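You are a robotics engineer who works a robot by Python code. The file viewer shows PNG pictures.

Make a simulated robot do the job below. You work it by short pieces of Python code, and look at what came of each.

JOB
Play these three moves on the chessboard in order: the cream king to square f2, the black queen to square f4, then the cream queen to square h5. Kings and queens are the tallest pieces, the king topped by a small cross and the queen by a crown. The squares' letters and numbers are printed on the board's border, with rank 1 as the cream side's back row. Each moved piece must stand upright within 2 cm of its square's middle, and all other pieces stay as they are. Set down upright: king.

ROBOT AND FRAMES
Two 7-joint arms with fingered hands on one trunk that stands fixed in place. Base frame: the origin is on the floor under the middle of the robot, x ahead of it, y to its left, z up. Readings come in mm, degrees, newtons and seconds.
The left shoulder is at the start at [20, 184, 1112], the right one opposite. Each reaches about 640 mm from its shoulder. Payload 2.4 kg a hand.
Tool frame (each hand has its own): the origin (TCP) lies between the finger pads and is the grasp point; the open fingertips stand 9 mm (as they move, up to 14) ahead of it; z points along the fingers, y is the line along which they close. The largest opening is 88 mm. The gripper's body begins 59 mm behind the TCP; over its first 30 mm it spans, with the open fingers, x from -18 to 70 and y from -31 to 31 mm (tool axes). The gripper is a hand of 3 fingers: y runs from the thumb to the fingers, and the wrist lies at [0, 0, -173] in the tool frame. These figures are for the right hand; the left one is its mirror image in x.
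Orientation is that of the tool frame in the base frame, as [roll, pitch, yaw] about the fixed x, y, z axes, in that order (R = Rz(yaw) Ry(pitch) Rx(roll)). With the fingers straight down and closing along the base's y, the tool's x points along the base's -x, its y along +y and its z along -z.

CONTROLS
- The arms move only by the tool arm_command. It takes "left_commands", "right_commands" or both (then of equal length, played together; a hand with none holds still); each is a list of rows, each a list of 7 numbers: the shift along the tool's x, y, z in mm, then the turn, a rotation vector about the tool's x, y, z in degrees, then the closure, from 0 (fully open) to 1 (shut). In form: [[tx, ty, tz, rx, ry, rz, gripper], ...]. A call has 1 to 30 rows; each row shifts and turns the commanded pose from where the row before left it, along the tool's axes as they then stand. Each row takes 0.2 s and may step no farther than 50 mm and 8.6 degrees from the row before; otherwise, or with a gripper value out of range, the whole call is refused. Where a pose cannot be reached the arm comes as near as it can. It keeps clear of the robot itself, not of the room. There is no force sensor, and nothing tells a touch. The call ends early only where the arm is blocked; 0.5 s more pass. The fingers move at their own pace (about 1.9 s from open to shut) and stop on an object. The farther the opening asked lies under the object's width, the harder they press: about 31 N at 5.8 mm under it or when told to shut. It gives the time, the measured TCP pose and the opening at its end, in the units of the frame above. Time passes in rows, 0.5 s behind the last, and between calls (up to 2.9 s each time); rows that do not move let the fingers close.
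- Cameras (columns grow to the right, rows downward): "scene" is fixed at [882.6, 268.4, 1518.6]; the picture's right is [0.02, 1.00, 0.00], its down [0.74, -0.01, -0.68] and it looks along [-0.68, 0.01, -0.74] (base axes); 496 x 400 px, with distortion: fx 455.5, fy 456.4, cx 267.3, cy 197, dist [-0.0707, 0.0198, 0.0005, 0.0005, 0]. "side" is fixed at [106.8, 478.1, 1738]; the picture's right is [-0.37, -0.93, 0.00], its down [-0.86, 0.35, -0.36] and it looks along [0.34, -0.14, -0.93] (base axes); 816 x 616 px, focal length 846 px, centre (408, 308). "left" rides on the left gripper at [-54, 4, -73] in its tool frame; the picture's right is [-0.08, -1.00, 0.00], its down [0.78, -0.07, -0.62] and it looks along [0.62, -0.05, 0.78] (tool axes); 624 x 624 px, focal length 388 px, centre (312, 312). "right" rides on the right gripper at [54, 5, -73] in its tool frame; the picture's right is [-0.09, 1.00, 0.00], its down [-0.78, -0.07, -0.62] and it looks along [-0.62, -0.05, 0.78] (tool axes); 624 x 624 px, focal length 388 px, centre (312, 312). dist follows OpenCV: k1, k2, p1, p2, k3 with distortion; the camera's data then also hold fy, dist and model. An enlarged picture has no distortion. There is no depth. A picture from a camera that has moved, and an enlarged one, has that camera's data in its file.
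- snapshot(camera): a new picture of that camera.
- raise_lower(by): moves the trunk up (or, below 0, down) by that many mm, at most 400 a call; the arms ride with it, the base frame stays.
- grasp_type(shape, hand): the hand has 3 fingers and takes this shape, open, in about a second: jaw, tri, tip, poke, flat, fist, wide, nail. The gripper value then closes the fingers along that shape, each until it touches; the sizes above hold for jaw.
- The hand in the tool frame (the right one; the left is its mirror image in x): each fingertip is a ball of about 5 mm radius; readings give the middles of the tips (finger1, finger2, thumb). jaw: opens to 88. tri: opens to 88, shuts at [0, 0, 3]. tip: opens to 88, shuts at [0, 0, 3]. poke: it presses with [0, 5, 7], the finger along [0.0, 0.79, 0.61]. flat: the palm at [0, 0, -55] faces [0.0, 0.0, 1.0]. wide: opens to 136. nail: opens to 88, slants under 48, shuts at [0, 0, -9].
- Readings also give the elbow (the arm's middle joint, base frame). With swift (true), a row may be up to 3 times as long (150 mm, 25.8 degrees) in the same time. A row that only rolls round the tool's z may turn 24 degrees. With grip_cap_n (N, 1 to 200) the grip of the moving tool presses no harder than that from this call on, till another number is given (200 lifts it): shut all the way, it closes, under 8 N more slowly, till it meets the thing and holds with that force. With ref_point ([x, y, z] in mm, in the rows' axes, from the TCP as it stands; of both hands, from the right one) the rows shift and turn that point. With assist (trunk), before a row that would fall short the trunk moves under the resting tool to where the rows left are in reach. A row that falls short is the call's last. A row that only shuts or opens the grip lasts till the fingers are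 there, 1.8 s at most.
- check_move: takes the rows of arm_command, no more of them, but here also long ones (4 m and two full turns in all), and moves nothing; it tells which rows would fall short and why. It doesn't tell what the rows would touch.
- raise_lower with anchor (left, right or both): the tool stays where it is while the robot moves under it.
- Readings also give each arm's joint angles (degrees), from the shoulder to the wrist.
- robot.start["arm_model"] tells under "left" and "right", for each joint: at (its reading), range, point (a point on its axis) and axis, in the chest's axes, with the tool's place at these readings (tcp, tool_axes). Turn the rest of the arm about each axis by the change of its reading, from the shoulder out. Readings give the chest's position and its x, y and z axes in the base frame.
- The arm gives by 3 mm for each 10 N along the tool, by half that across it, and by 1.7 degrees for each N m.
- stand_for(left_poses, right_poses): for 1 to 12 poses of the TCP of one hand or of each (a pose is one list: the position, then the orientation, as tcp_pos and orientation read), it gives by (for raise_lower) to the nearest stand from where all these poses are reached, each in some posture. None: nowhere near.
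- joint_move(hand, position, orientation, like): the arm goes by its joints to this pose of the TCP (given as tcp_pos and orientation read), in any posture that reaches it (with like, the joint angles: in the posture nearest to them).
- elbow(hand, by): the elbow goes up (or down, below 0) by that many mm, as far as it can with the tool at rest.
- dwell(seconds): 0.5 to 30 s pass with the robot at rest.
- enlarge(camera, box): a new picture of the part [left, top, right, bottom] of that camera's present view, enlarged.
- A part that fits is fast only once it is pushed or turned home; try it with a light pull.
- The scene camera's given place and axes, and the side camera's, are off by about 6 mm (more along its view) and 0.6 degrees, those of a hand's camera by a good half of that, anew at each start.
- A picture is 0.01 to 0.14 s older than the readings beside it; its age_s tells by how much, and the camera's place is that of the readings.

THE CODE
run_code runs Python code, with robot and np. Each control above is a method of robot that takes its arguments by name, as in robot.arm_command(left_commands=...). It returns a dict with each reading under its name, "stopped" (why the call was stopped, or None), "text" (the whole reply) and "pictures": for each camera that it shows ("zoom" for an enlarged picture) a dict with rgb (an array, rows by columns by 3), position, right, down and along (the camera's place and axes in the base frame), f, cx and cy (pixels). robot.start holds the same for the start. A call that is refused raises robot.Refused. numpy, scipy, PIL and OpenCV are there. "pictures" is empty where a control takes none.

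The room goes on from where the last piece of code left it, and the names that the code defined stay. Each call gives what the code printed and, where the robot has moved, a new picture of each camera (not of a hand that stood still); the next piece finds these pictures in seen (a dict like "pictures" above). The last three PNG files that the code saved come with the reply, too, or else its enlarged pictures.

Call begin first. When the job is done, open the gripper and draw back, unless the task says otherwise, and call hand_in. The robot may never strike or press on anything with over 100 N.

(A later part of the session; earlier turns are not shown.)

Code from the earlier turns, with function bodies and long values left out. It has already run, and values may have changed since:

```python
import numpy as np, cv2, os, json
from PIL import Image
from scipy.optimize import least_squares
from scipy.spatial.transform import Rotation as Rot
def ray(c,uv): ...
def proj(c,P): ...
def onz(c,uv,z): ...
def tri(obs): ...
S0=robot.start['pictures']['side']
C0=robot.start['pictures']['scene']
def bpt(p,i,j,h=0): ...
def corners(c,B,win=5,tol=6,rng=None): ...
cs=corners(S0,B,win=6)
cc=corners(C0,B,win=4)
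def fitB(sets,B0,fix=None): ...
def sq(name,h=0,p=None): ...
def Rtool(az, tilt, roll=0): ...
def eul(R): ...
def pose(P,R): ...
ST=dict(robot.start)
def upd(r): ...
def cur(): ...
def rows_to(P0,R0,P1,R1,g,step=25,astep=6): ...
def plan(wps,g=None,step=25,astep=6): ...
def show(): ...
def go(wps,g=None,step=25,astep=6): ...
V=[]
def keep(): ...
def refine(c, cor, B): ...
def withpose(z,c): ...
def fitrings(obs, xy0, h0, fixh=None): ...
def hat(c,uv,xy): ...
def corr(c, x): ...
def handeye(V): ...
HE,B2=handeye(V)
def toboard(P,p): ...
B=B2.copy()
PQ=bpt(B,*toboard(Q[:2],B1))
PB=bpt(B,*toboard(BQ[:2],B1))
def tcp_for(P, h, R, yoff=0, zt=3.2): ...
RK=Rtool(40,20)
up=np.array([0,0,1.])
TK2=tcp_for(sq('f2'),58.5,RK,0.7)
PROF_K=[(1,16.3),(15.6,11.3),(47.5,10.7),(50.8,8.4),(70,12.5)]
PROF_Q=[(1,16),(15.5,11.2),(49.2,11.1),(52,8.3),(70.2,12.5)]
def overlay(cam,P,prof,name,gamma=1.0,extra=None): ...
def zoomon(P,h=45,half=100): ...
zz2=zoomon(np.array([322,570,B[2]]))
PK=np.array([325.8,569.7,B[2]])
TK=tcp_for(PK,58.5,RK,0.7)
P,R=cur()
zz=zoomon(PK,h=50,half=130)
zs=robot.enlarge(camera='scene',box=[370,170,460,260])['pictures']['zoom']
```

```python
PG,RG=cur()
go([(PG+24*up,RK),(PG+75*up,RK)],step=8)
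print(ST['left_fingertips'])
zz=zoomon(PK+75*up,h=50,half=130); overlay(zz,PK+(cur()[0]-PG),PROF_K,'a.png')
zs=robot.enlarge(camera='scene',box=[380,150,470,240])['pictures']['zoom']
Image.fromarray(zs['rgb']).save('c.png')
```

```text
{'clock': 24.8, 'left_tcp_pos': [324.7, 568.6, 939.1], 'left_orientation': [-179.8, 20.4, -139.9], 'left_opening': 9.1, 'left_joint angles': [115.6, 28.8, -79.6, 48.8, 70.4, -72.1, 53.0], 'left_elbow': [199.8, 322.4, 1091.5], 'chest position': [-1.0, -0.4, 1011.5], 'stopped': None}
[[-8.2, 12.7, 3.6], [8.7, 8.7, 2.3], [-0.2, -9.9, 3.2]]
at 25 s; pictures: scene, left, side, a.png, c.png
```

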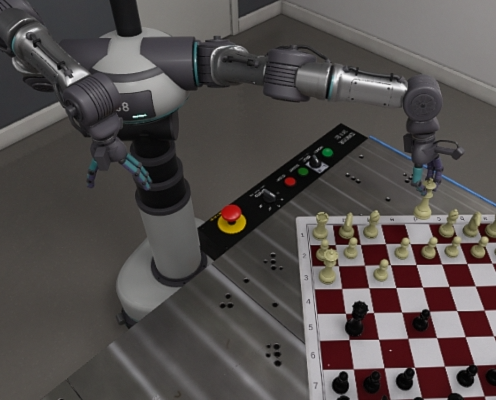

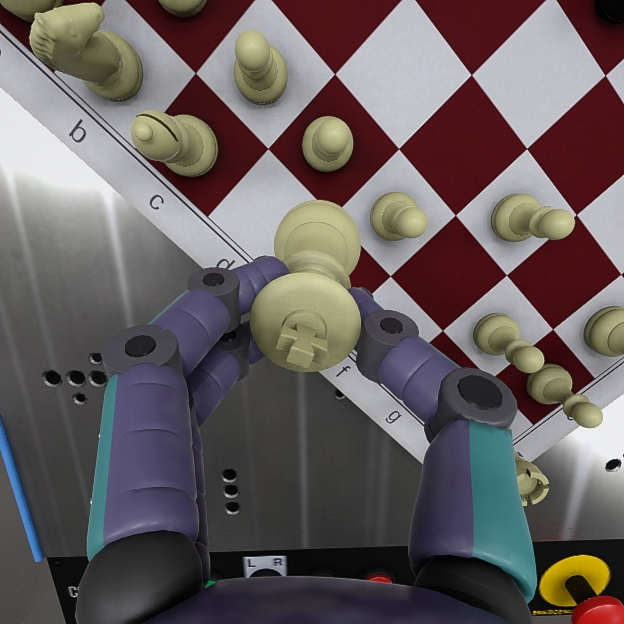

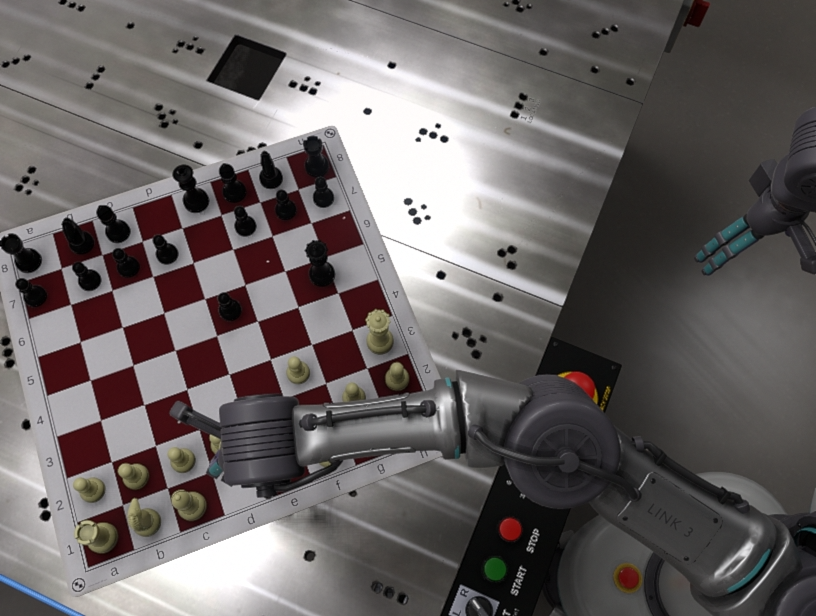

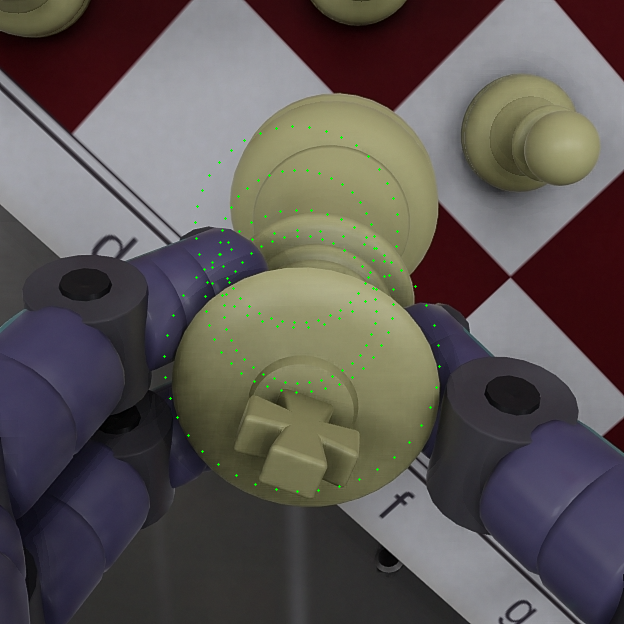

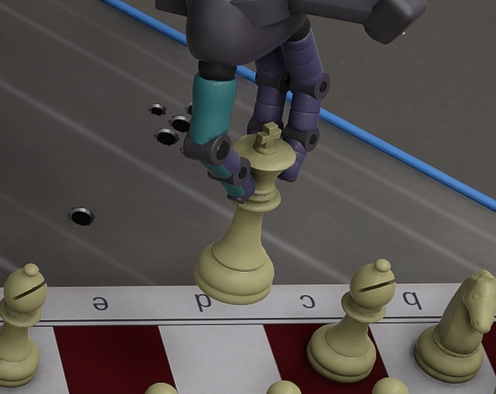

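```python
go([(TK2+75*up,RK)],step=12)
P,R=cur()
zz=zoomon(np.array([P[0],P[1],P[2]-61]),h=50,half=130); Image.fromarray(zz['rgb']).save('a.png')
Cr,x,e=refine(C0,cc,B) if isinstance(cc,dict) and (1,1) in cc or True else None
Sr,x,e=refine(S0,cs,B)
uv=proj(Cr,P-20*up)[0]
zs=withpose(robot.enlarge(camera='scene',box=[int(uv[0]-40),int(uv[1]-35),int(uv[0]+40),int(uv[1]+35)])['pictures']['zoom'],Cr)
Image.fromarray(zs['rgb']).save('c.png')
```

```text
{'clock': 26.8, 'left_tcp_pos': [368.5, 490.1, 938.3], 'left_orientation': [179.8, 19.9, -139.9], 'left_opening': 9.1, 'left_joint angles': [114.6, 9.3, -78.5, 66.3, 72.6, -69.6, 55.5], 'left_elbow': [236.7, 244.3, 1105.7], 'chest position': [-0.2, -0.3, 1010.3], 'stopped': None}
at 27 s; pictures: scene, left, side, a.png, c.png
```

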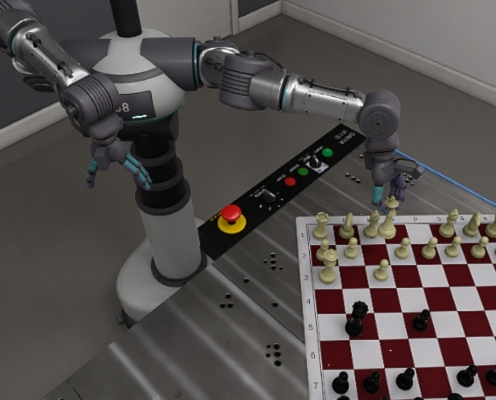

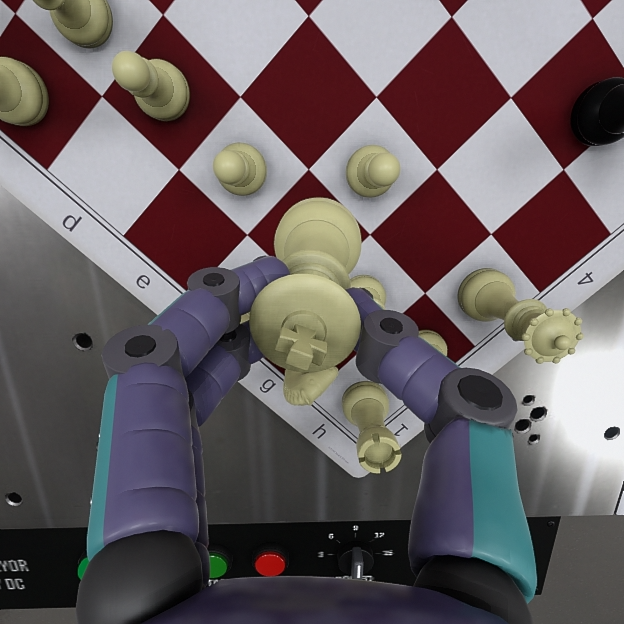

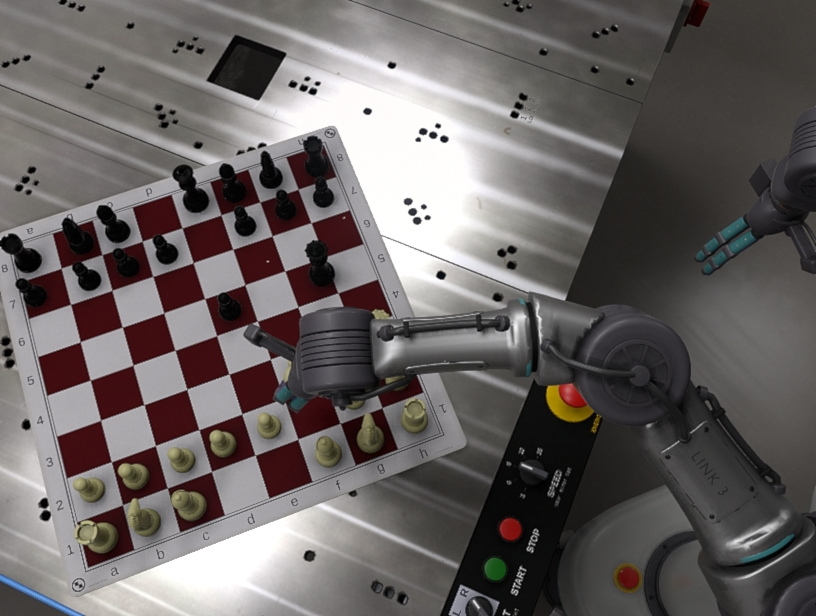

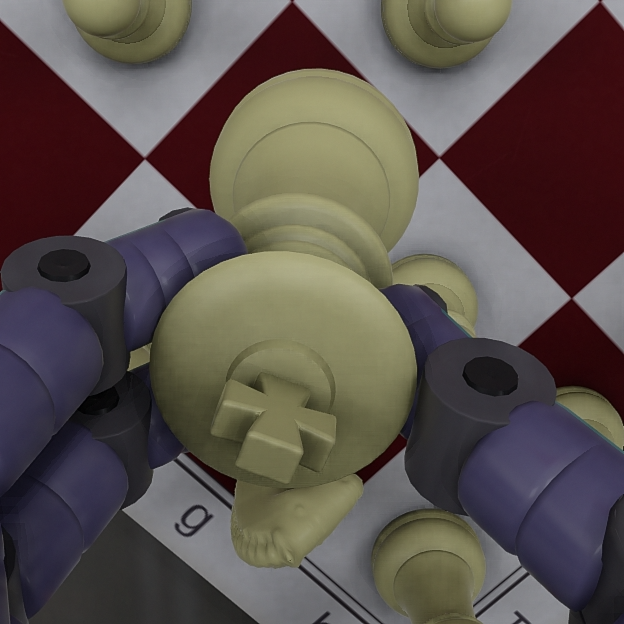

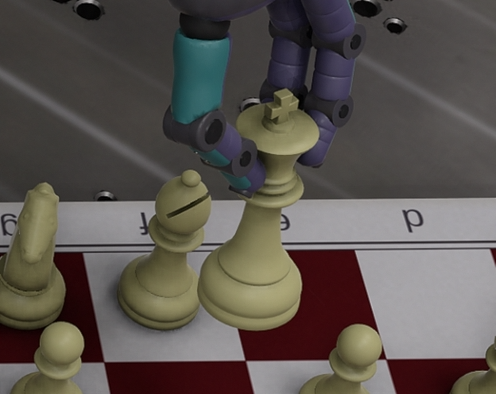

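```python
def fitpose(obs,P0):
    # obs: list of (cam,h,r,[pts]); returns base centre and axis
    def f(x):
        a=np.array([x[3],x[4],1.]);a/=np.linalg.norm(a);out=[]
        for c,h,r,pts in obs:
            C=x[:3]+h*a
            for uv in pts:
                d=ray(c,uv);t=((C-c['position'])@a)/(d@a)
                out.append(np.linalg.norm(c['position']+t*d-C)-r)
        return np.array(out)
    r=least_squares(f,np.r_[P0,0,0],x_scale=[1,1,1,.02,.02])
    a=np.array([r.x[3],r.x[4],1.]);a/=np.linalg.norm(a)
    print('base',r.x[:3].round(1),'axis',a.round(3),'tilt',np.degrees(np.arccos(a[2])).round(1),'res',r.fun.round(1))
    return r.x[:3],a
def level(base,a,target):
    P,R=cur(); v=np.cross(a,up); Q_=Rot.from_rotvec(v/np.linalg.norm(v)*np.arcsin(np.linalg.norm(v))).as_matrix()
    return target+Q_@(P-base),Q_@R
base,ax=fitpose([(zz,70,12.5,[(150,370),(416,372),(285,252),(290,489)]),(zz,15.6,11.3,[(310,122),(233,195),(389,200)]),(zz,47.5,10.7,[(300,194)]),(zz,2,16.4,[(209,178),(419,178),(314,69)]),
 (zs,70,12.5,[(237,126),(319,133),(278,154)]),(zs,1,16.3,[(253,330),(199,285),(301,286)])],P-60*up)
TP,RP=level(base,ax,sq('f2'));print(TP,eul(RP),RP[:,2])
print(robot.check_move(left_commands=plan([(TP+60*up,RP),(TP,RP)]))['text'])
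```

```text
base [376.5 495.7 880.9] axis [-0.143 -0.04   0.989] tilt 8.6 res [-0.6 -0.7 -0.2 -1.  -0.4 -0.6  0.1 -0.3 -0.3  0.1 -0.8 -0.4 -0.4 -0.1  0.2 -0.2  1. ]
[368.58492165 488.43514213 860.15843942] [ 176.15911159   12.09637171 -140.90609806] [ 0.12003356  0.18383689 -0.9756003 ]
every row is in reach
left fingertips at the last pose, as now bent (base frame): [[368.0, 503.0, 860.0], [357.0, 492.0, 856.0], [375.0, 482.0, 857.0]]
at 27 s; pictures: scene, side
```

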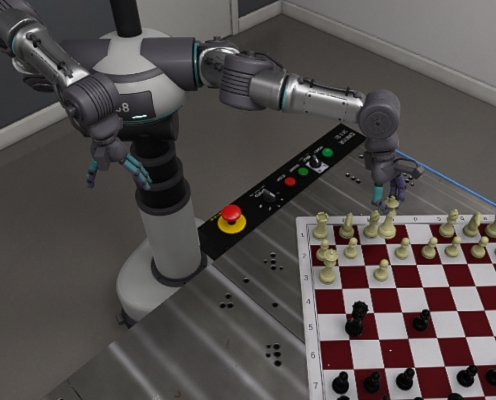

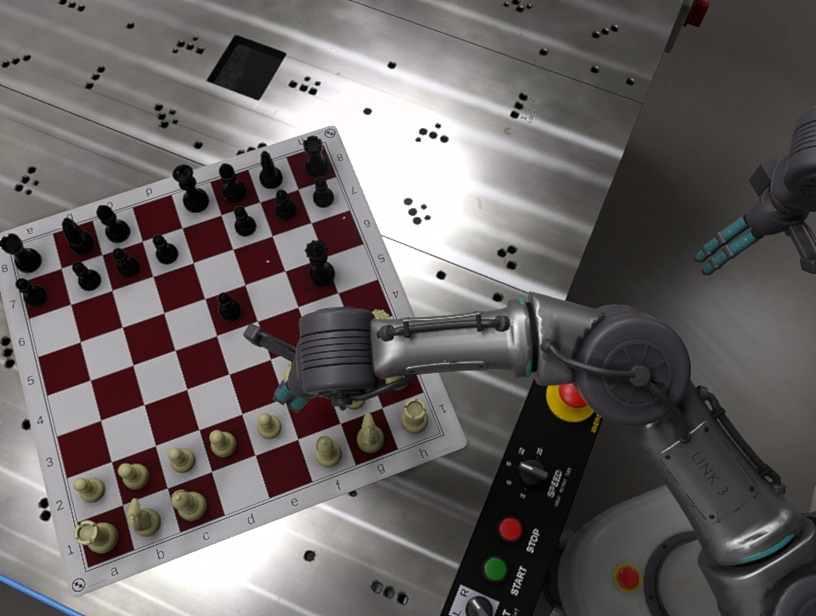

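```python
go([(TP+65*up,RP)],step=8,astep=2.5)
go([(TP+8*up,RP)],step=8)
P,R=cur()
def look(P,R,hh=60):
    zz=zoomon(np.array([P[0],P[1],P[2]-hh]),h=50,half=130)
    uv=proj(Cr,P-20*up)[0]
    zs=withpose(robot.enlarge(camera='scene',box=[int(uv[0]-40),int(uv[1]-35),int(uv[0]+40),int(uv[1]+35)])['pictures']['zoom'],Cr)
    return zz,zs
zz,zs=look(P,R)
Pb=sq('f2')+(P-TP)
overlay(zz,Pb,PROF_K,'a.png');overlay(zs,Pb,PROF_K,'c.png');print(Pb)
```

```text
{'clock': 27.9, 'left_tcp_pos': [368.0, 489.8, 925.4], 'left_orientation': [176.2, 11.9, -140.9], 'left_opening': 9.1, 'left_joint angles': [110.4, 14.0, -79.2, 53.4, 66.6, -77.3, 63.9], 'left_elbow': [231.9, 265.7, 1085.3], 'chest position': [-0.2, -0.2, 1010.3], 'stopped': None}
{'clock': 29.9, 'left_tcp_pos': [368.4, 488.2, 868.3], 'left_orientation': [176.2, 11.9, -140.9], 'left_opening': 9.5, 'left_joint angles': [103.4, 12.9, -75.3, 58.2, 72.0, -70.1, 60.8], 'left_elbow': [241.7, 260.6, 1058.2], 'chest position': [-0.2, -0.2, 1010.5], 'stopped': None}
[368.03027252 491.54507136 810.17757956]
at 30 s; pictures: scene, left, side, a.png, c.png
```

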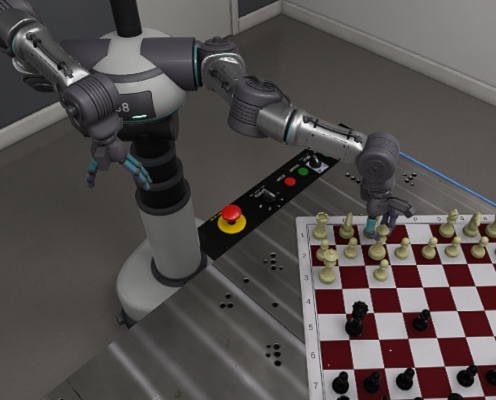

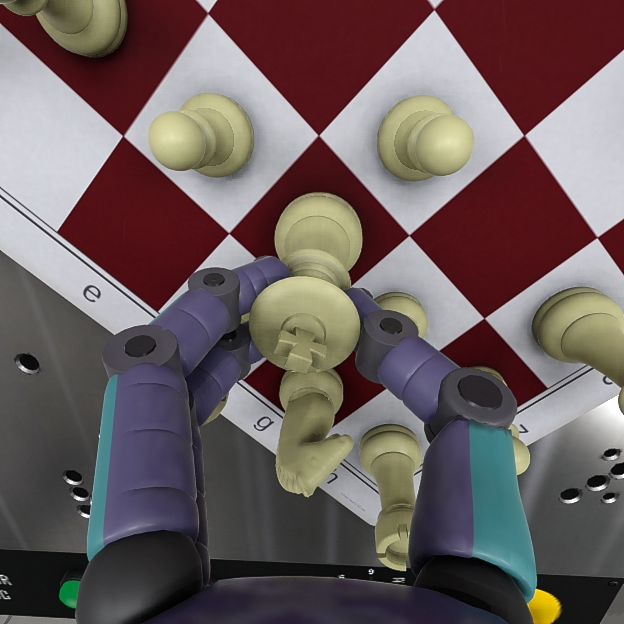

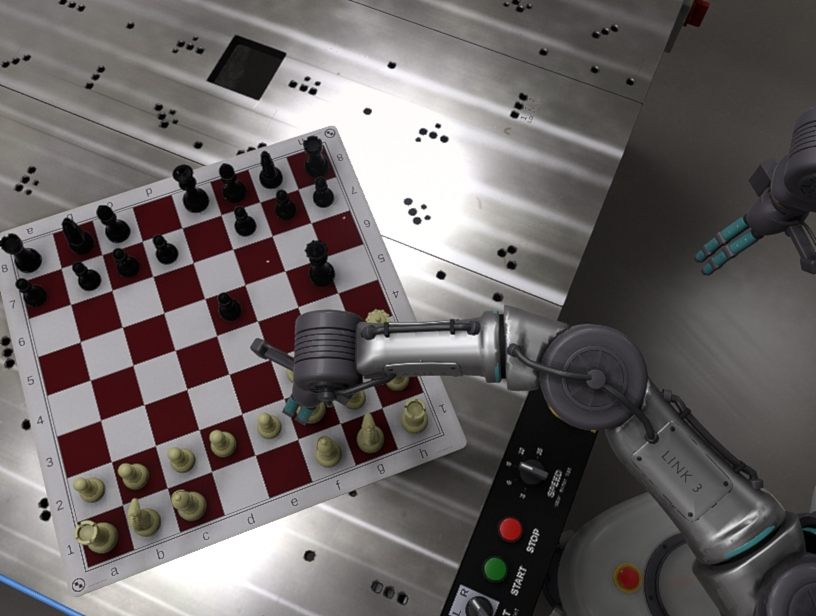

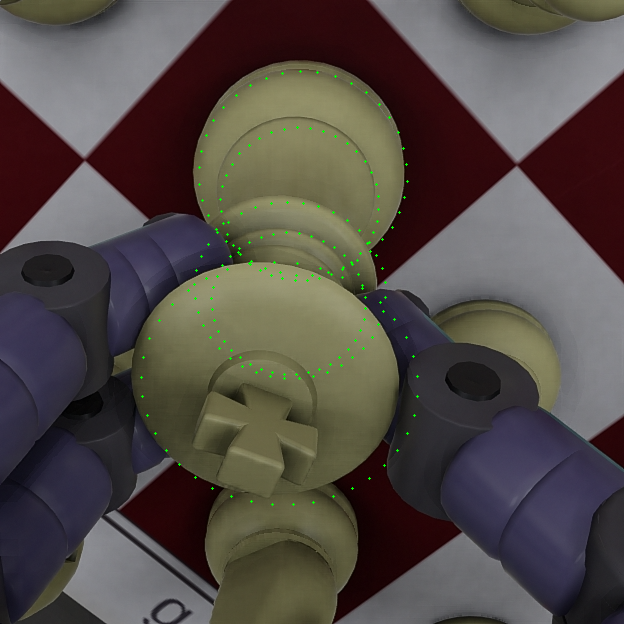

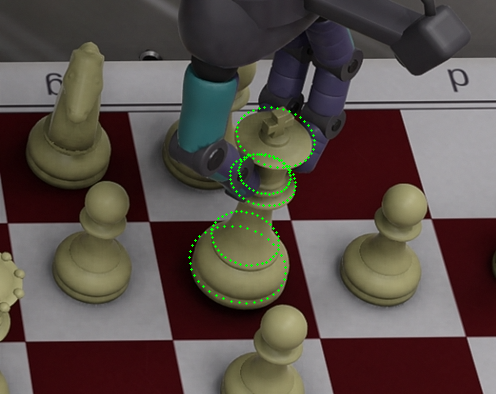

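```python
go([(P-7*up,RP)],step=2)
r=upd(robot.arm_command(left_commands=[[0,0,0,0,0,0,g] for g in (0.86,0.8,0.74,0.66,0.58,0.5)]));GR=0.5;show()
P,R=cur();zz,zs=look(P,R)
overlay(zz,sq('f2'),PROF_K,'a.png');overlay(zs,sq('f2'),PROF_K,'c.png')
```

```text
{'clock': 31.0, 'left_tcp_pos': [369.7, 489.0, 863.0], 'left_orientation': [176.5, 12.4, -140.8], 'left_opening': 9.6, 'left_joint angles': [103.0, 12.7, -74.5, 59.0, 72.7, -68.8, 60.3], 'left_elbow': [244.3, 261.6, 1054.6], 'chest position': [-0.4, -0.5, 1010.5], 'stopped': None}
{'clock': 34.2, 'left_tcp_pos': [367.5, 488.7, 860.3], 'left_orientation': [176.5, 12.3, -140.8], 'left_opening': 43.8, 'left_joint angles': [102.8, 12.7, -74.4, 59.0, 72.7, -68.7, 60.3], 'left_elbow': [244.3, 261.6, 1054.6], 'chest position': [-0.2, -0.3, 1010.5], 'stopped': None}
at 34 s; pictures: scene, left, side, a.png, c.png
```

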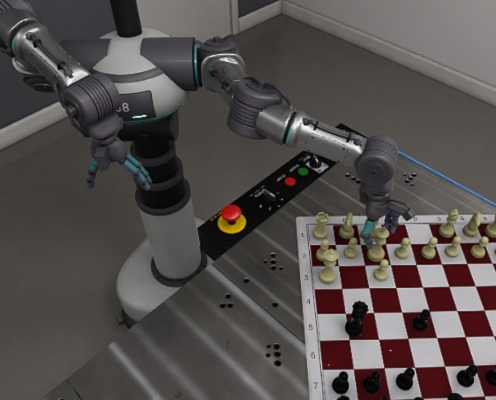

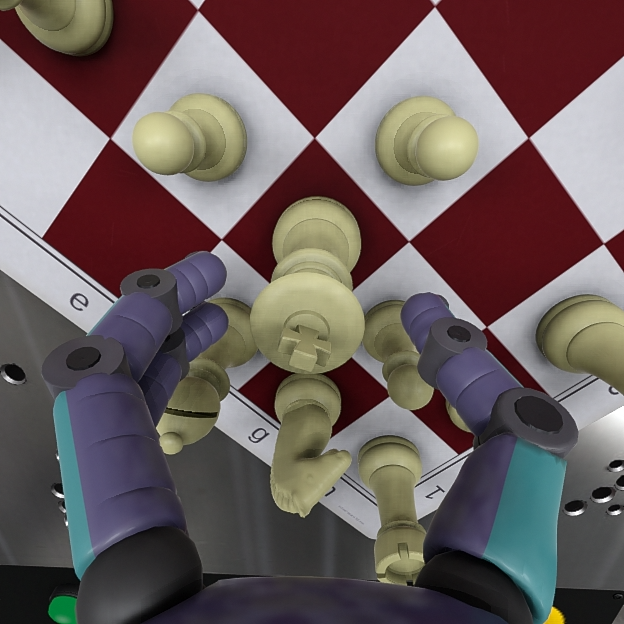

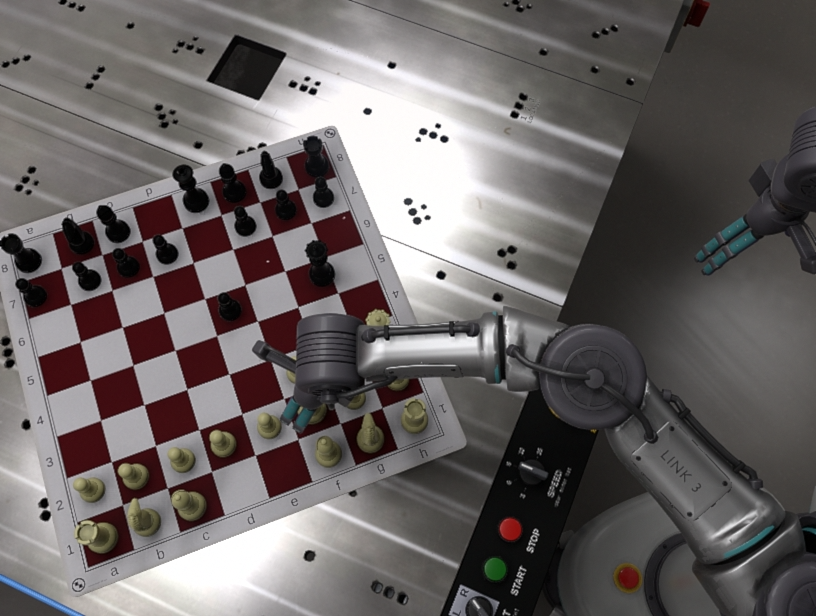

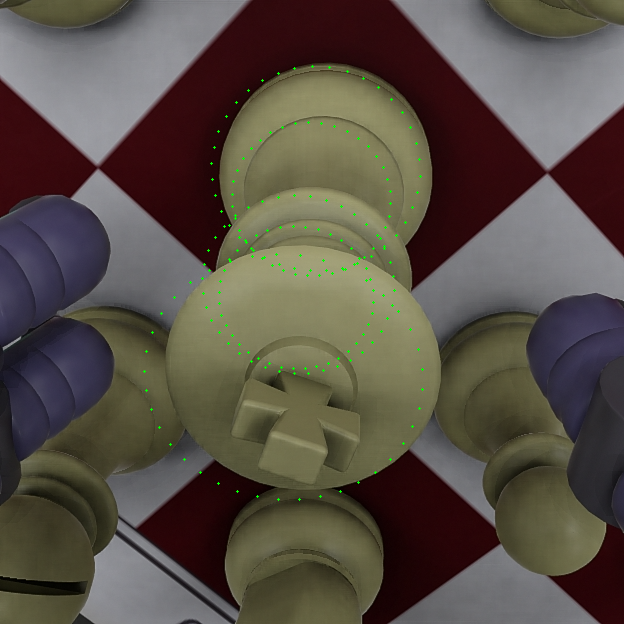

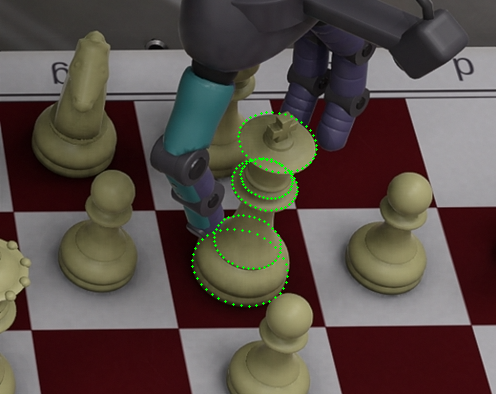

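```python
go([(P+40*up,R),(P+100*up,R)],step=12)
go([((420,450,975),Rtool(40,45))])
for shp in ('tip','tri'):
    r=upd(robot.grasp_type(shape=shp,hand='left'));print(shp,r['left_fingertips'],r['left_opening'])
    r=upd(robot.arm_command(left_commands=[[0,0,0,0,0,0,0.8]],grip_cap_n=10));print(shp,r['left_fingertips'],r['left_opening'])
    Image.fromarray(robot.snapshot(camera='left')['pictures']['left']['rgb']).save(shp+'.png')
```

```text
{'clock': 36.6, 'left_tcp_pos': [368.8, 488.0, 960.8], 'left_orientation': [176.5, 12.3, -140.8], 'left_opening': 43.9, 'left_joint angles': [113.1, 15.0, -83.5, 48.6, 66.9, -82.9, 66.0], 'left_elbow': [225.9, 269.7, 1098.9], 'chest position': [-0.3, -0.2, 1013.3], 'stopped': None}
{'clock': 38.4, 'left_tcp_pos': [419.6, 449.9, 974.3], 'left_orientation': [179.6, 45.0, -140.2], 'left_opening': 43.9, 'left_joint angles': [116.3, -10.1, -76.0, 87.5, 94.6, -47.2, 43.4], 'left_elbow': [239.3, 167.2, 1114.4], 'chest position': [-0.3, -0.3, 1013.2], 'stopped': None}
tip [[-8.3, 48.8, 3.8], [8.2, 48.6, 3.7], [0.4, -48.5, 3.0]] 87.5
tip [[-8.2, 10.8, 3.0], [8.3, 11.3, 2.9], [0.0, -13.4, 0.7]] 16.8
tri [[-8.2, 47.7, 4.0], [7.8, 47.8, 4.1], [-0.6, -48.2, 3.4]] 82.4
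tri [[-8.1, 13.7, 3.8], [7.1, 13.3, 4.2], [-0.1, -15.0, 2.1]] 17.8
at 45 s; pictures: scene, left, side, tip.png, tri.png
```

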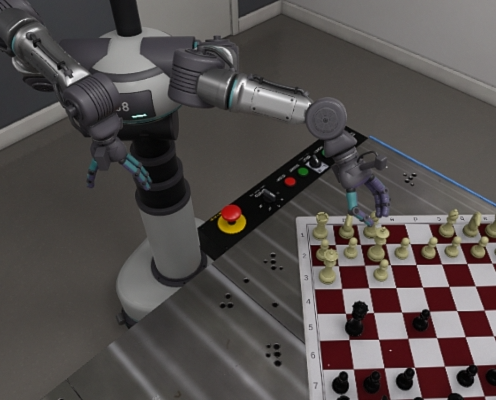

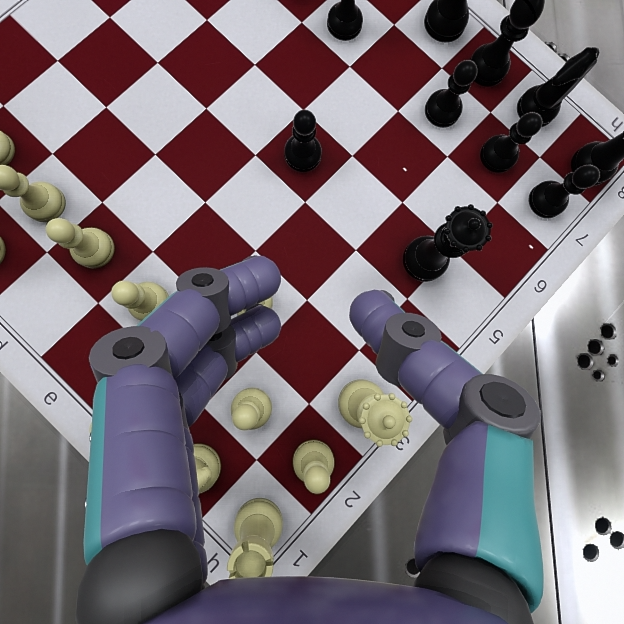

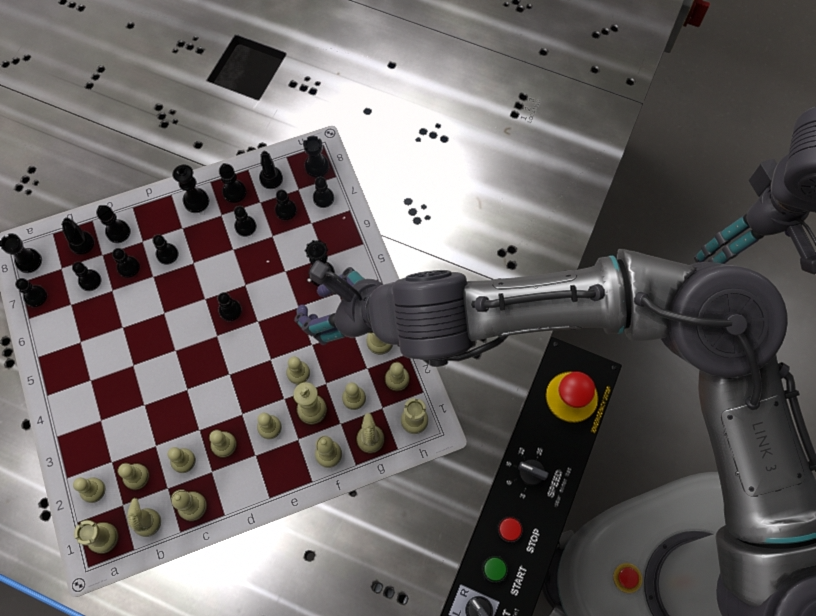

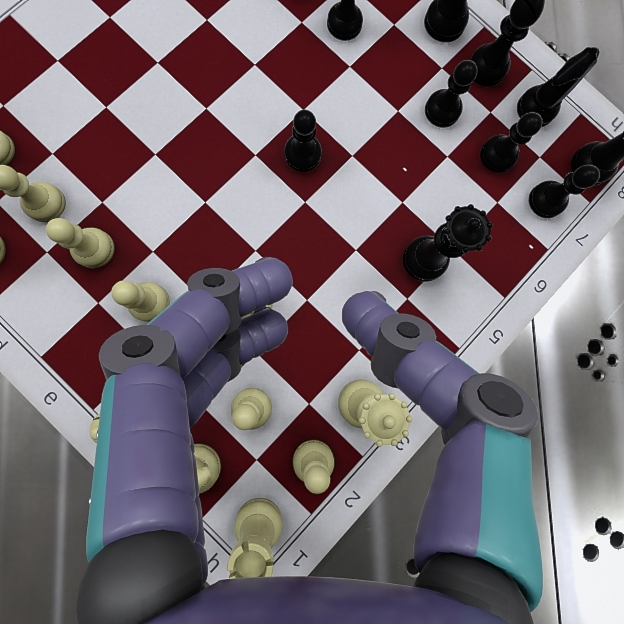

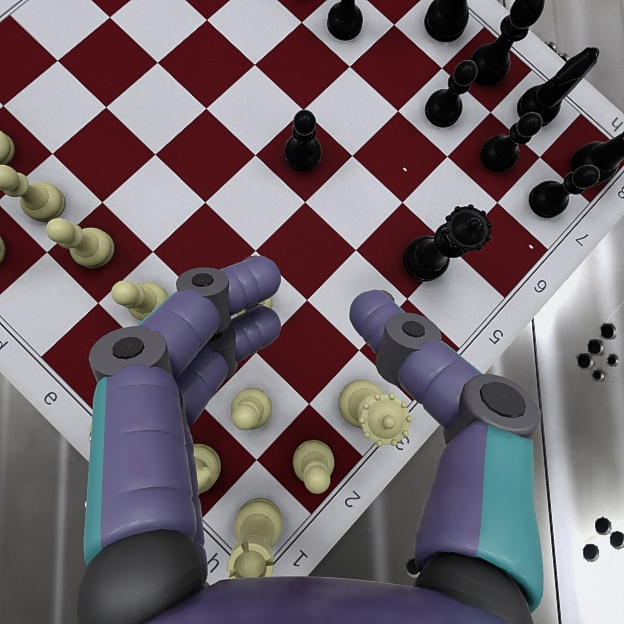

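```python
r=upd(robot.grasp_type(shape='jaw',hand='left'))
GR=0.5
r=upd(robot.arm_command(left_commands=[[0,0,0,0,0,0,GR]]))
c4=corr(V[4],HE)
def intool(c,uv,xpl):
    o=c['R'].T@(c['position']-c['tcp']);d=c['R'].T@ray(c,uv);return (o+d*(xpl-o[0])/d[0]).round(1)
print('open',[intool(c4,uv,x) for uv,x in(((140,281),-15.5),((78,360),-17),((466,336),-7.5),((540,413),-9),((140,560),-12),((480,590),-5))])
print('shut',[intool(c4,uv,x) for uv,x in(((213,279),-15.5),((140,346),-17),((393,326),-7.5),((483,393),-9))])
pieces={}
for n in 'a2 b2 c2 d2 e2 f3 g2 h2 e5 a7 b7 c7 f7 g7 h7'.split(): pieces[n]=(sq(n),'p')
for n in 'c1 f1 c8 f8'.split(): pieces[n]=(sq(n),'b')
for n in 'b1 g1 b8 g8'.split(): pieces[n]=(sq(n),'n')
for n in 'a1 h1 a8 h8'.split(): pieces[n]=(sq(n),'r')
pieces['f2']=(sq('f2'),'k');pieces['e8']=(sq('e8'),'k');pieces['h3']=(PQ,'k')
CYL={'p':[(0,12,14),(12,30,9),(30,45,7.5)],'b':[(0,14,15),(14,68,10)],'n':[(0,14,15),(14,60,19)],'r':[(0,14,15),(14,53,13)],'k':[(0,14,17),(14,74,13.5),(74,85,6)]}
def handspheres(chF,chT):
    S=[]
    def chain(x,ch):
        for (a,ra),(b,rb) in zip(ch[:-1],ch[1:]):
            for t in np.linspace(0,1,6): S.append([x,a[0]+(b[0]-a[0])*t,a[1]+(b[1]-a[1])*t,ra+(rb-ra)*t])
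    chain(-8,chF);chain(8,chF);chain(0,chT)
    for y in(-14,0,14):
        for z in(-72,-82): S.append([0,y,z,20])
    for z,r_ in((-100,28),(-115,30),(-135,35),(-155,40),(-173,42)): S.append([0,0,z,r_])
    return np.array(S)
def clear(P,R,S,skip=()):
    W=P+S[:,:3]@R.T;best=(1e9,None)
    for n,(C,t) in pieces.items():
        if n in skip: continue
        dr=np.hypot(W[:,0]-C[0],W[:,1]-C[1]);h=W[:,2]-B[2]
        for h0,h1,r_ in CYL[t]:
            d=np.hypot(np.maximum(dr-r_,0),np.maximum(h-h1,0))-S[:,3]
            if d.min()<best[0]: best=(round(float(d.min()),1),n)
    return best
```

```text
open [array([-15.5,  34.7, -12.5]), array([-17. ,  35.5, -34.8]), array([ -7.5, -30.8, -13.3]), array([ -9. , -36.5, -33.6]), array([-12. ,  19.9, -57.9]), array([ -5. , -19.3, -57.7])]
shut [array([-15.5,  21.5, -10.2]), array([-17. ,  28. , -31.3]), array([ -7.5, -15.7, -11.5]), array([ -9. , -28. , -29.9])]
at 47 s; pictures: scene, left, side
```

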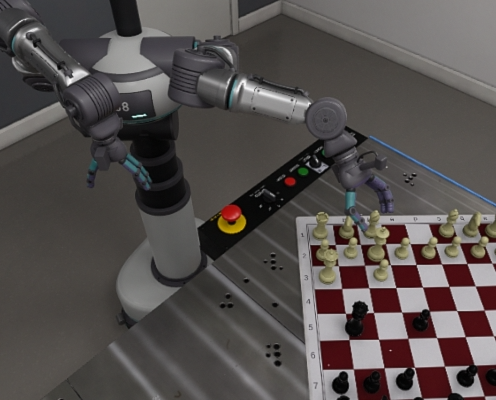

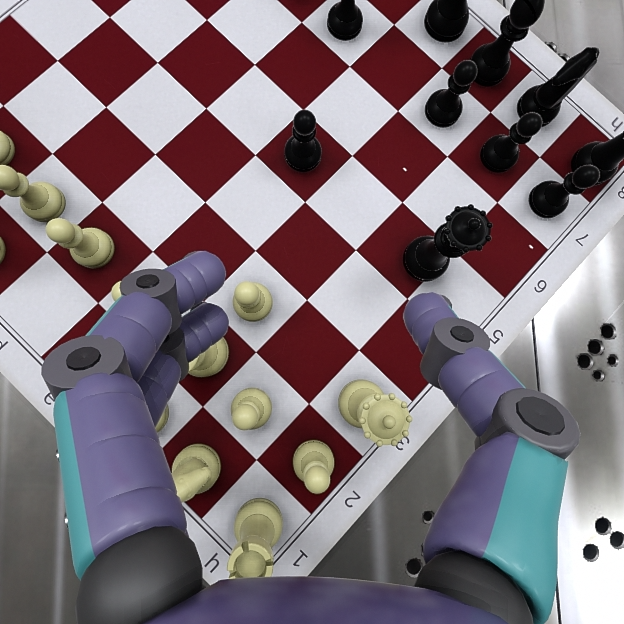

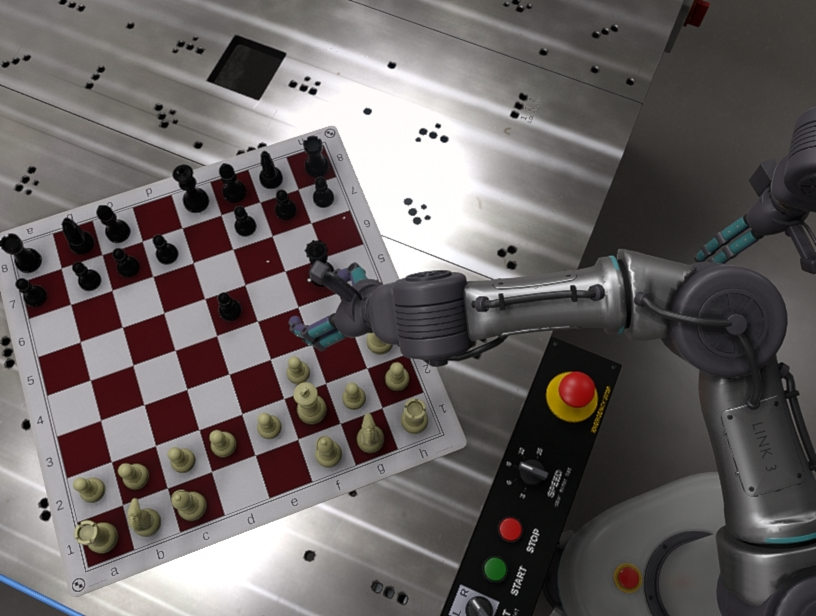

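```python
SO=handspheres([((27,3.5),6),((33.5,-12),8),((35,-34.5),9.5),((20,-60),9.5)],[((-28,2.5),6.5),((-30,-13),8),((-36,-33.5),9.5),((-19,-60),10)])
SC=handspheres([((11,3.5),6),((21,-10),8),((28,-31),9.5),((20,-60),9.5)],[((-11,2.5),6.5),((-16,-11.5),8),((-28,-30),9.5),((-19,-60),10)])
sh=np.array([19.5,184,1011])
for nm,C in(('g5',PB),('f4',sq('f4'))):
    print(nm)
    for t in(42,46,50,55,60):
        row=[]
        for az in(10,20,30,35,40,45,50,60):
            R=Rtool(az,t);T=tcp_for(C,34,R);w=T-173*R[:,2]
            a=min(clear(T,R,SO),clear(T,R,SC))
            row.append(f"{az}:{a[0]}{a[1]}/{np.linalg.norm(w-sh):.0f}")
        print(t,' '.join(row))
```

```text
g5
42 10:16.1h3/447 20:14.6h3/442 30:17.9h3/442 35:21.1h3/444 40:25.2h3/446 45:27.2h3/450 50:29.6h3/455 60:36.1h3/467
46 10:8.4h3/440 20:6.6h3/435 30:10.6h3/434 35:14.6h3/436 40:19.5h3/439 45:22.5h3/443 50:25.4h3/448 60:33.1h3/461
50 10:0.8h3/433 20:-1.5h3/428 30:3.6h3/427 35:8.5h3/429 40:14.4h3/432 45:18.1h3/437 50:21.6h3/442 60:30.5h3/457
55 10:-8.3h3/427 20:-11.5h3/420 30:-4.5h3/420 35:1.9h3/422 40:8.6h3/425 45:13.4h3/430 50:17.7h3/436 60:28.1h3/452
60 10:-16.5h3/422 20:-21.5h3/415 30:-10.8h3/415 35:-3.3h3/417 40:3.6h3/420 45:9.9h3/425 50:15.0h3/432 60:26.7h3/448
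f4
42 10:10.4f2/441 20:6.6f3/433 30:1.9f3/428 35:0.3f3/428 40:-1.5f3/429 45:-3.3f3/431 50:-5.1f3/433 60:-5.8f3/442
46 10:3.9f2/435 20:4.0f3/425 30:-0.5f3/421 35:-1.8f3/420 40:-3.4f3/421 45:-5.4f3/423 50:-6.2f3/426 60:-6.5f3/436
50 10:-2.4f2/429 20:1.4f3/419 30:-2.9f3/414 35:-4.3f3/413 40:-5.1f3/414 45:-7.5f3/416 50:-7.6f3/420 60:-6.6f3/430
55 10:-9.2f2/423 20:-1.8f3/412 30:-5.6f3/407 35:-7.3f3/406 40:-7.7f3/407 45:-8.9f3/409 50:-8.9f3/413 60:-10.5h3/425
60 10:-14.9f2/419 20:-4.5f3/407 30:-7.4f3/401 35:-9.5f3/401 40:-9.5f3/402 45:-9.2f3/404 50:-9.2f3/408 60:-20.5h3/420
at 47 s; pictures: none, as the robot has not moved
```

```python
for h0,off in((35,(0,0)),(35,(6,-3)),(35,(6,3)),(49,(0,0)),(59.5,(0,0))):
    C=sq('f4')+np.array([*off,0]);print('f4',h0,off)
    for t in(42,46,50,55,60):
        row=[]
        for az in(0,5,10,15,20,25,30):
            R=Rtool(az,t);T=tcp_for(C,h0,R);w=T-173*R[:,2]
            a=min(clear(T,R,SO),clear(T,R,SC))
            row.append(f"{az}:{a[0]}{a[1]}/{np.linalg.norm(w-sh):.0f}")
        print(t,' '.join(row))
```

```text
f4 35 (0, 0)
42 0:8.5f2/453 5:9.2f2/447 10:11.0f2/441 15:9.7f3/436 20:7.2f3/433 25:4.7f3/430 30:2.6f3/428
46 0:1.4f2/448 5:2.2f2/441 10:4.5f2/434 15:7.1f3/429 20:4.8f3/425 25:2.4f3/422 30:0.3f3/421
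50 0:-5.8f2/443 5:-4.7f2/435 10:-1.7f2/429 15:2.6f2/423 20:2.2f3/419 25:0.2f3/415 30:-2.1f3/414
55 0:-14.8f2/438 5:-13.0f2/430 10:-8.8f2/423 15:-3.0f2/417 20:-1.1f3/412 25:-2.9f3/408 30:-5.0f3/406
60 0:-23.1f2/435 5:-20.0f2/426 10:-14.4f2/418 15:-9.0f2/412 20:-4.1f2/407 25:-6.4f3/403 30:-7.2f3/401
f4 35 (6, -3)
42 0:13.0f2/456 5:14.1f2/449 10:13.6f3/444 15:11.1f3/439 20:9.0f3/435 25:6.9f3/433 30:5.2f3/431
46 0:5.6f2/450 5:6.9f2/443 10:9.5f2/437 15:8.4f3/432 20:6.2f3/428 25:4.6f3/425 30:2.8f3/424
50 0:-2.2f2/445 5:-0.6f2/438 10:2.7f2/431 15:5.6f3/426 20:3.4f3/421 25:1.8f3/418 30:0.5f3/417
55 0:-11.8f2/440 5:-9.8f2/432 10:-5.2f2/425 15:1.1f2/419 20:0.1f3/415 25:-1.7f3/411 30:-2.7f3/410
60 0:-20.9f2/437 5:-18.2f2/428 10:-11.3f2/421 15:-4.4f2/414 20:-3.5f3/409 25:-5.1f3/406 30:-5.9f3/404
f4 35 (6, 3)
42 0:12.9f2/460 5:13.2f2/453 10:14.6f2/447 15:14.2f3/443 20:11.6f3/439 25:9.4f3/436 30:7.4f3/435
46 0:5.5f2/454 5:5.9f2/447 10:7.6f2/441 15:10.8f2/436 20:8.9f3/432 25:6.6f3/429 30:4.9f3/427
50 0:-2.3f2/449 5:-1.9f2/442 10:0.3f2/435 15:4.2f2/429 20:6.0f3/425 25:3.9f3/422 30:2.1f3/420
55 0:-11.9f2/445 5:-11.4f2/436 10:-8.4f2/429 15:-3.1f2/423 20:2.2f3/418 25:0.6f3/415 30:-1.4f3/413
60 0:-20.9f2/441 5:-20.7f2/432 10:-16.1f2/425 15:-8.5f2/418 20:-2.2f2/413 25:-3.4f3/410 30:-4.7f3/407
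f4 49 (0, 0)
42 0:19.7f2/452 5:20.3f2/446 10:20.2f3/440 15:18.0f3/435 20:15.9f3/431 25:14.1f3/429 30:12.6f3/427
46 0:12.8f2/446 5:13.4f2/439 10:15.1f2/433 15:16.3f3/428 20:14.2f3/424 25:12.4f3/421 30:10.9f3/419
50 0:5.8f2/441 5:6.6f2/434 10:8.6f2/427 15:11.9f2/421 20:12.5f3/417 25:10.6f3/414 30:9.1f3/412
55 0:-2.9f2/436 5:-2.0f2/428 10:0.7f2/421 15:4.8f2/414 20:8.9f2/410 25:8.1f3/406 30:6.8f3/404
60 0:-11.7f2/432 5:-10.5f2/424 10:-6.8f2/416 15:-1.3f2/409 20:3.4f2/404 25:5.5f3/400 30:4.1f3/398
f4 59.5 (0, 0)
42 0:29.0f2/452 5:28.3f3/445 10:26.4f3/439 15:24.6f3/435 20:23.0f3/431 25:21.5f3/428 30:20.3f3/427
46 0:22.2f2/446 5:22.8f2/438 10:24.2f2/432 15:23.4f3/427 20:21.8f3/423 25:20.3f3/420 30:19.0f3/418
50 0:15.5f2/440 5:16.1f2/433 10:17.7f2/426 15:20.2f2/420 20:20.3f3/416 25:18.8f3/413 30:17.7f3/411
55 0:7.0f2/435 5:7.7f2/427 10:9.7f2/419 15:12.9f2/413 20:14.8f2/408 25:16.9f3/405 30:15.7f3/403
60 0:-1.5f2/431 5:-0.7f2/422 10:1.8f2/414 15:5.9f2/407 20:8.6f2/402 25:12.3f2/399 30:13.6f3/396
at 47 s; pictures: none, as the robot has not moved
```

```python
RB=Rtool(42,48);TB=tcp_for(PB,34.5,RB,-0.3)
RB2=Rtool(17,48);F4=sq('f4')+np.array([5,1,0]);TB2=tcp_for(F4,34.5,RB2,-0.3)
def pathclear(wps,S,skip=()):
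    P,R=cur();out=[]
    for P1,R1 in wps:
        rv=Rot.from_matrix(R.T@R1).as_rotvec()
        out.append(min(clear(P+(P1-P)*t,R@Rot.from_rotvec(rv*t).as_matrix(),S,skip) for t in np.linspace(0,1,15)));P,R=P1,R1
    return out
wps=[(TB+75*up,RB),(TB,RB),(TB+50*up,RB),(TB2+50*up,RB2),(TB2,RB2),(TB2+80*up,RB2)]
print(pathclear(wps,SO))
print(robot.check_move(left_commands=plan(wps,step=45,astep=8))['text'])
go([(TB+110*up,RB),(TB+75*up,RB)],step=15)
zz=zoomon(PB,h=40,half=110); overlay(zz,PB,PROF_Q,'a.png',gamma=0.6)
```

```text
[(65.1, 'h3'), (18.8, 'h3'), (18.8, 'h3'), (44.0, 'h3'), (9.2, 'f2'), (9.2, 'f2')]
every row is in reach
left fingertips at the last pose, as now bent (base frame): [[472.0, 519.0, 923.0], [461.0, 516.0, 912.0], [482.0, 464.0, 918.0]]
{'clock': 49.7, 'left_tcp_pos': [521.1, 423.0, 914.9], 'left_orientation': [179.9, 48.1, -138.0], 'left_opening': 44.2, 'left_joint angles': [98.2, -4.8, -78.4, 54.3, 84.5, -38.3, 79.9], 'left_elbow': [259.8, 190.3, 1040.2], 'chest position': [-0.4, -0.1, 1011.0], 'stopped': None}
at 50 s; pictures: scene, left, side, a.png
```

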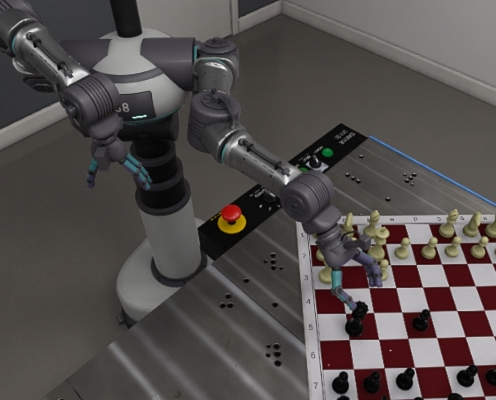

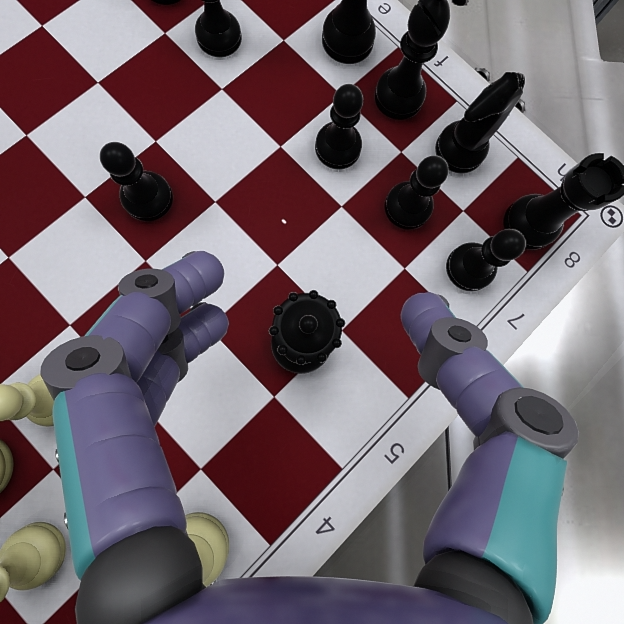

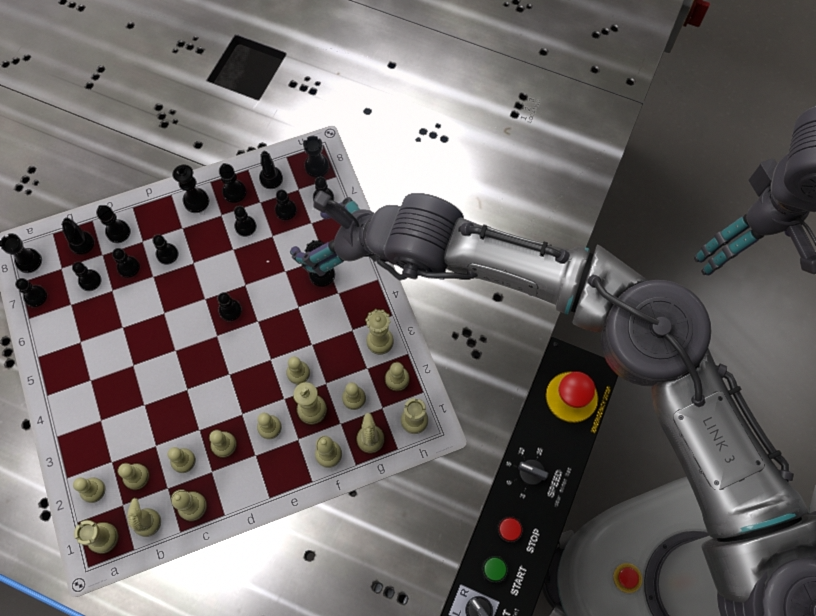

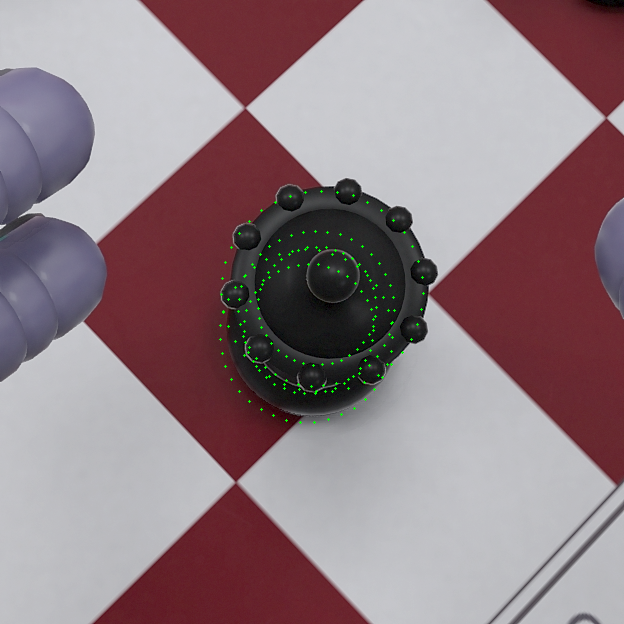

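```python
a=onz(zz,(330,286),B[2]+70.2);print(a,PB)
PB=np.array([a[0],a[1],B[2]])
TB=tcp_for(PB,34.5,RB,-0.3)
go([(TB+15*up,RB)],step=10)
go([(TB,RB)],step=5)
P,R=cur(); print('axis in tool',R.T@(PB+34.5*up-P))
def look2(Pb,h=45):
    zz=zoomon(Pb,h=h,half=150)
    uv=proj(Cr,Pb+40*up)[0]
    zs=withpose(robot.enlarge(camera='scene',box=[int(uv[0]-44),int(uv[1]-35),int(uv[0]+44),int(uv[1]+35)])['pictures']['zoom'],Cr)
    uv=proj(Sr,Pb+40*up)[0]
    zd=withpose(robot.enlarge(camera='side',box=[int(uv[0]-68),int(uv[1]-51),int(uv[0]+68),int(uv[1]+51)])['pictures']['zoom'],Sr)
    for z_,n in((zz,'a'),(zs,'b'),(zd,'c')): overlay(z_,Pb,PROF_Q,n+'.png',gamma=0.65)
    return zz,zs,zd
zz,zs,zd=look2(PB)
```

```text
[522.79051239 425.18803101 872.23601898] [521.81734009 425.43718966 802.03601898]
{'clock': 51.7, 'left_tcp_pos': [519.7, 424.4, 853.8], 'left_orientation': [179.9, 48.1, -138.0], 'left_opening': 44.2, 'left_joint angles': [92.1, -4.1, -72.7, 54.3, 88.0, -29.9, 77.0], 'left_elbow': [261.4, 193.8, 1011.8], 'chest position': [-0.4, -0.1, 1011.0], 'stopped': None}
{'clock': 52.7, 'left_tcp_pos': [520.3, 423.3, 838.1], 'left_orientation': [179.9, 48.1, -138.0], 'left_opening': 44.2, 'left_joint angles': [89.8, -3.3, -72.3, 52.0, 87.5, -28.3, 79.0], 'left_elbow': [260.5, 196.5, 1003.8], 'chest position': [-0.4, -0.1, 1011.0], 'stopped': None}
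axis in tool [-0.91564211 -0.26926564  3.36191095]
at 53 s; pictures: scene, left, side, a.png, b.png, c.png
```

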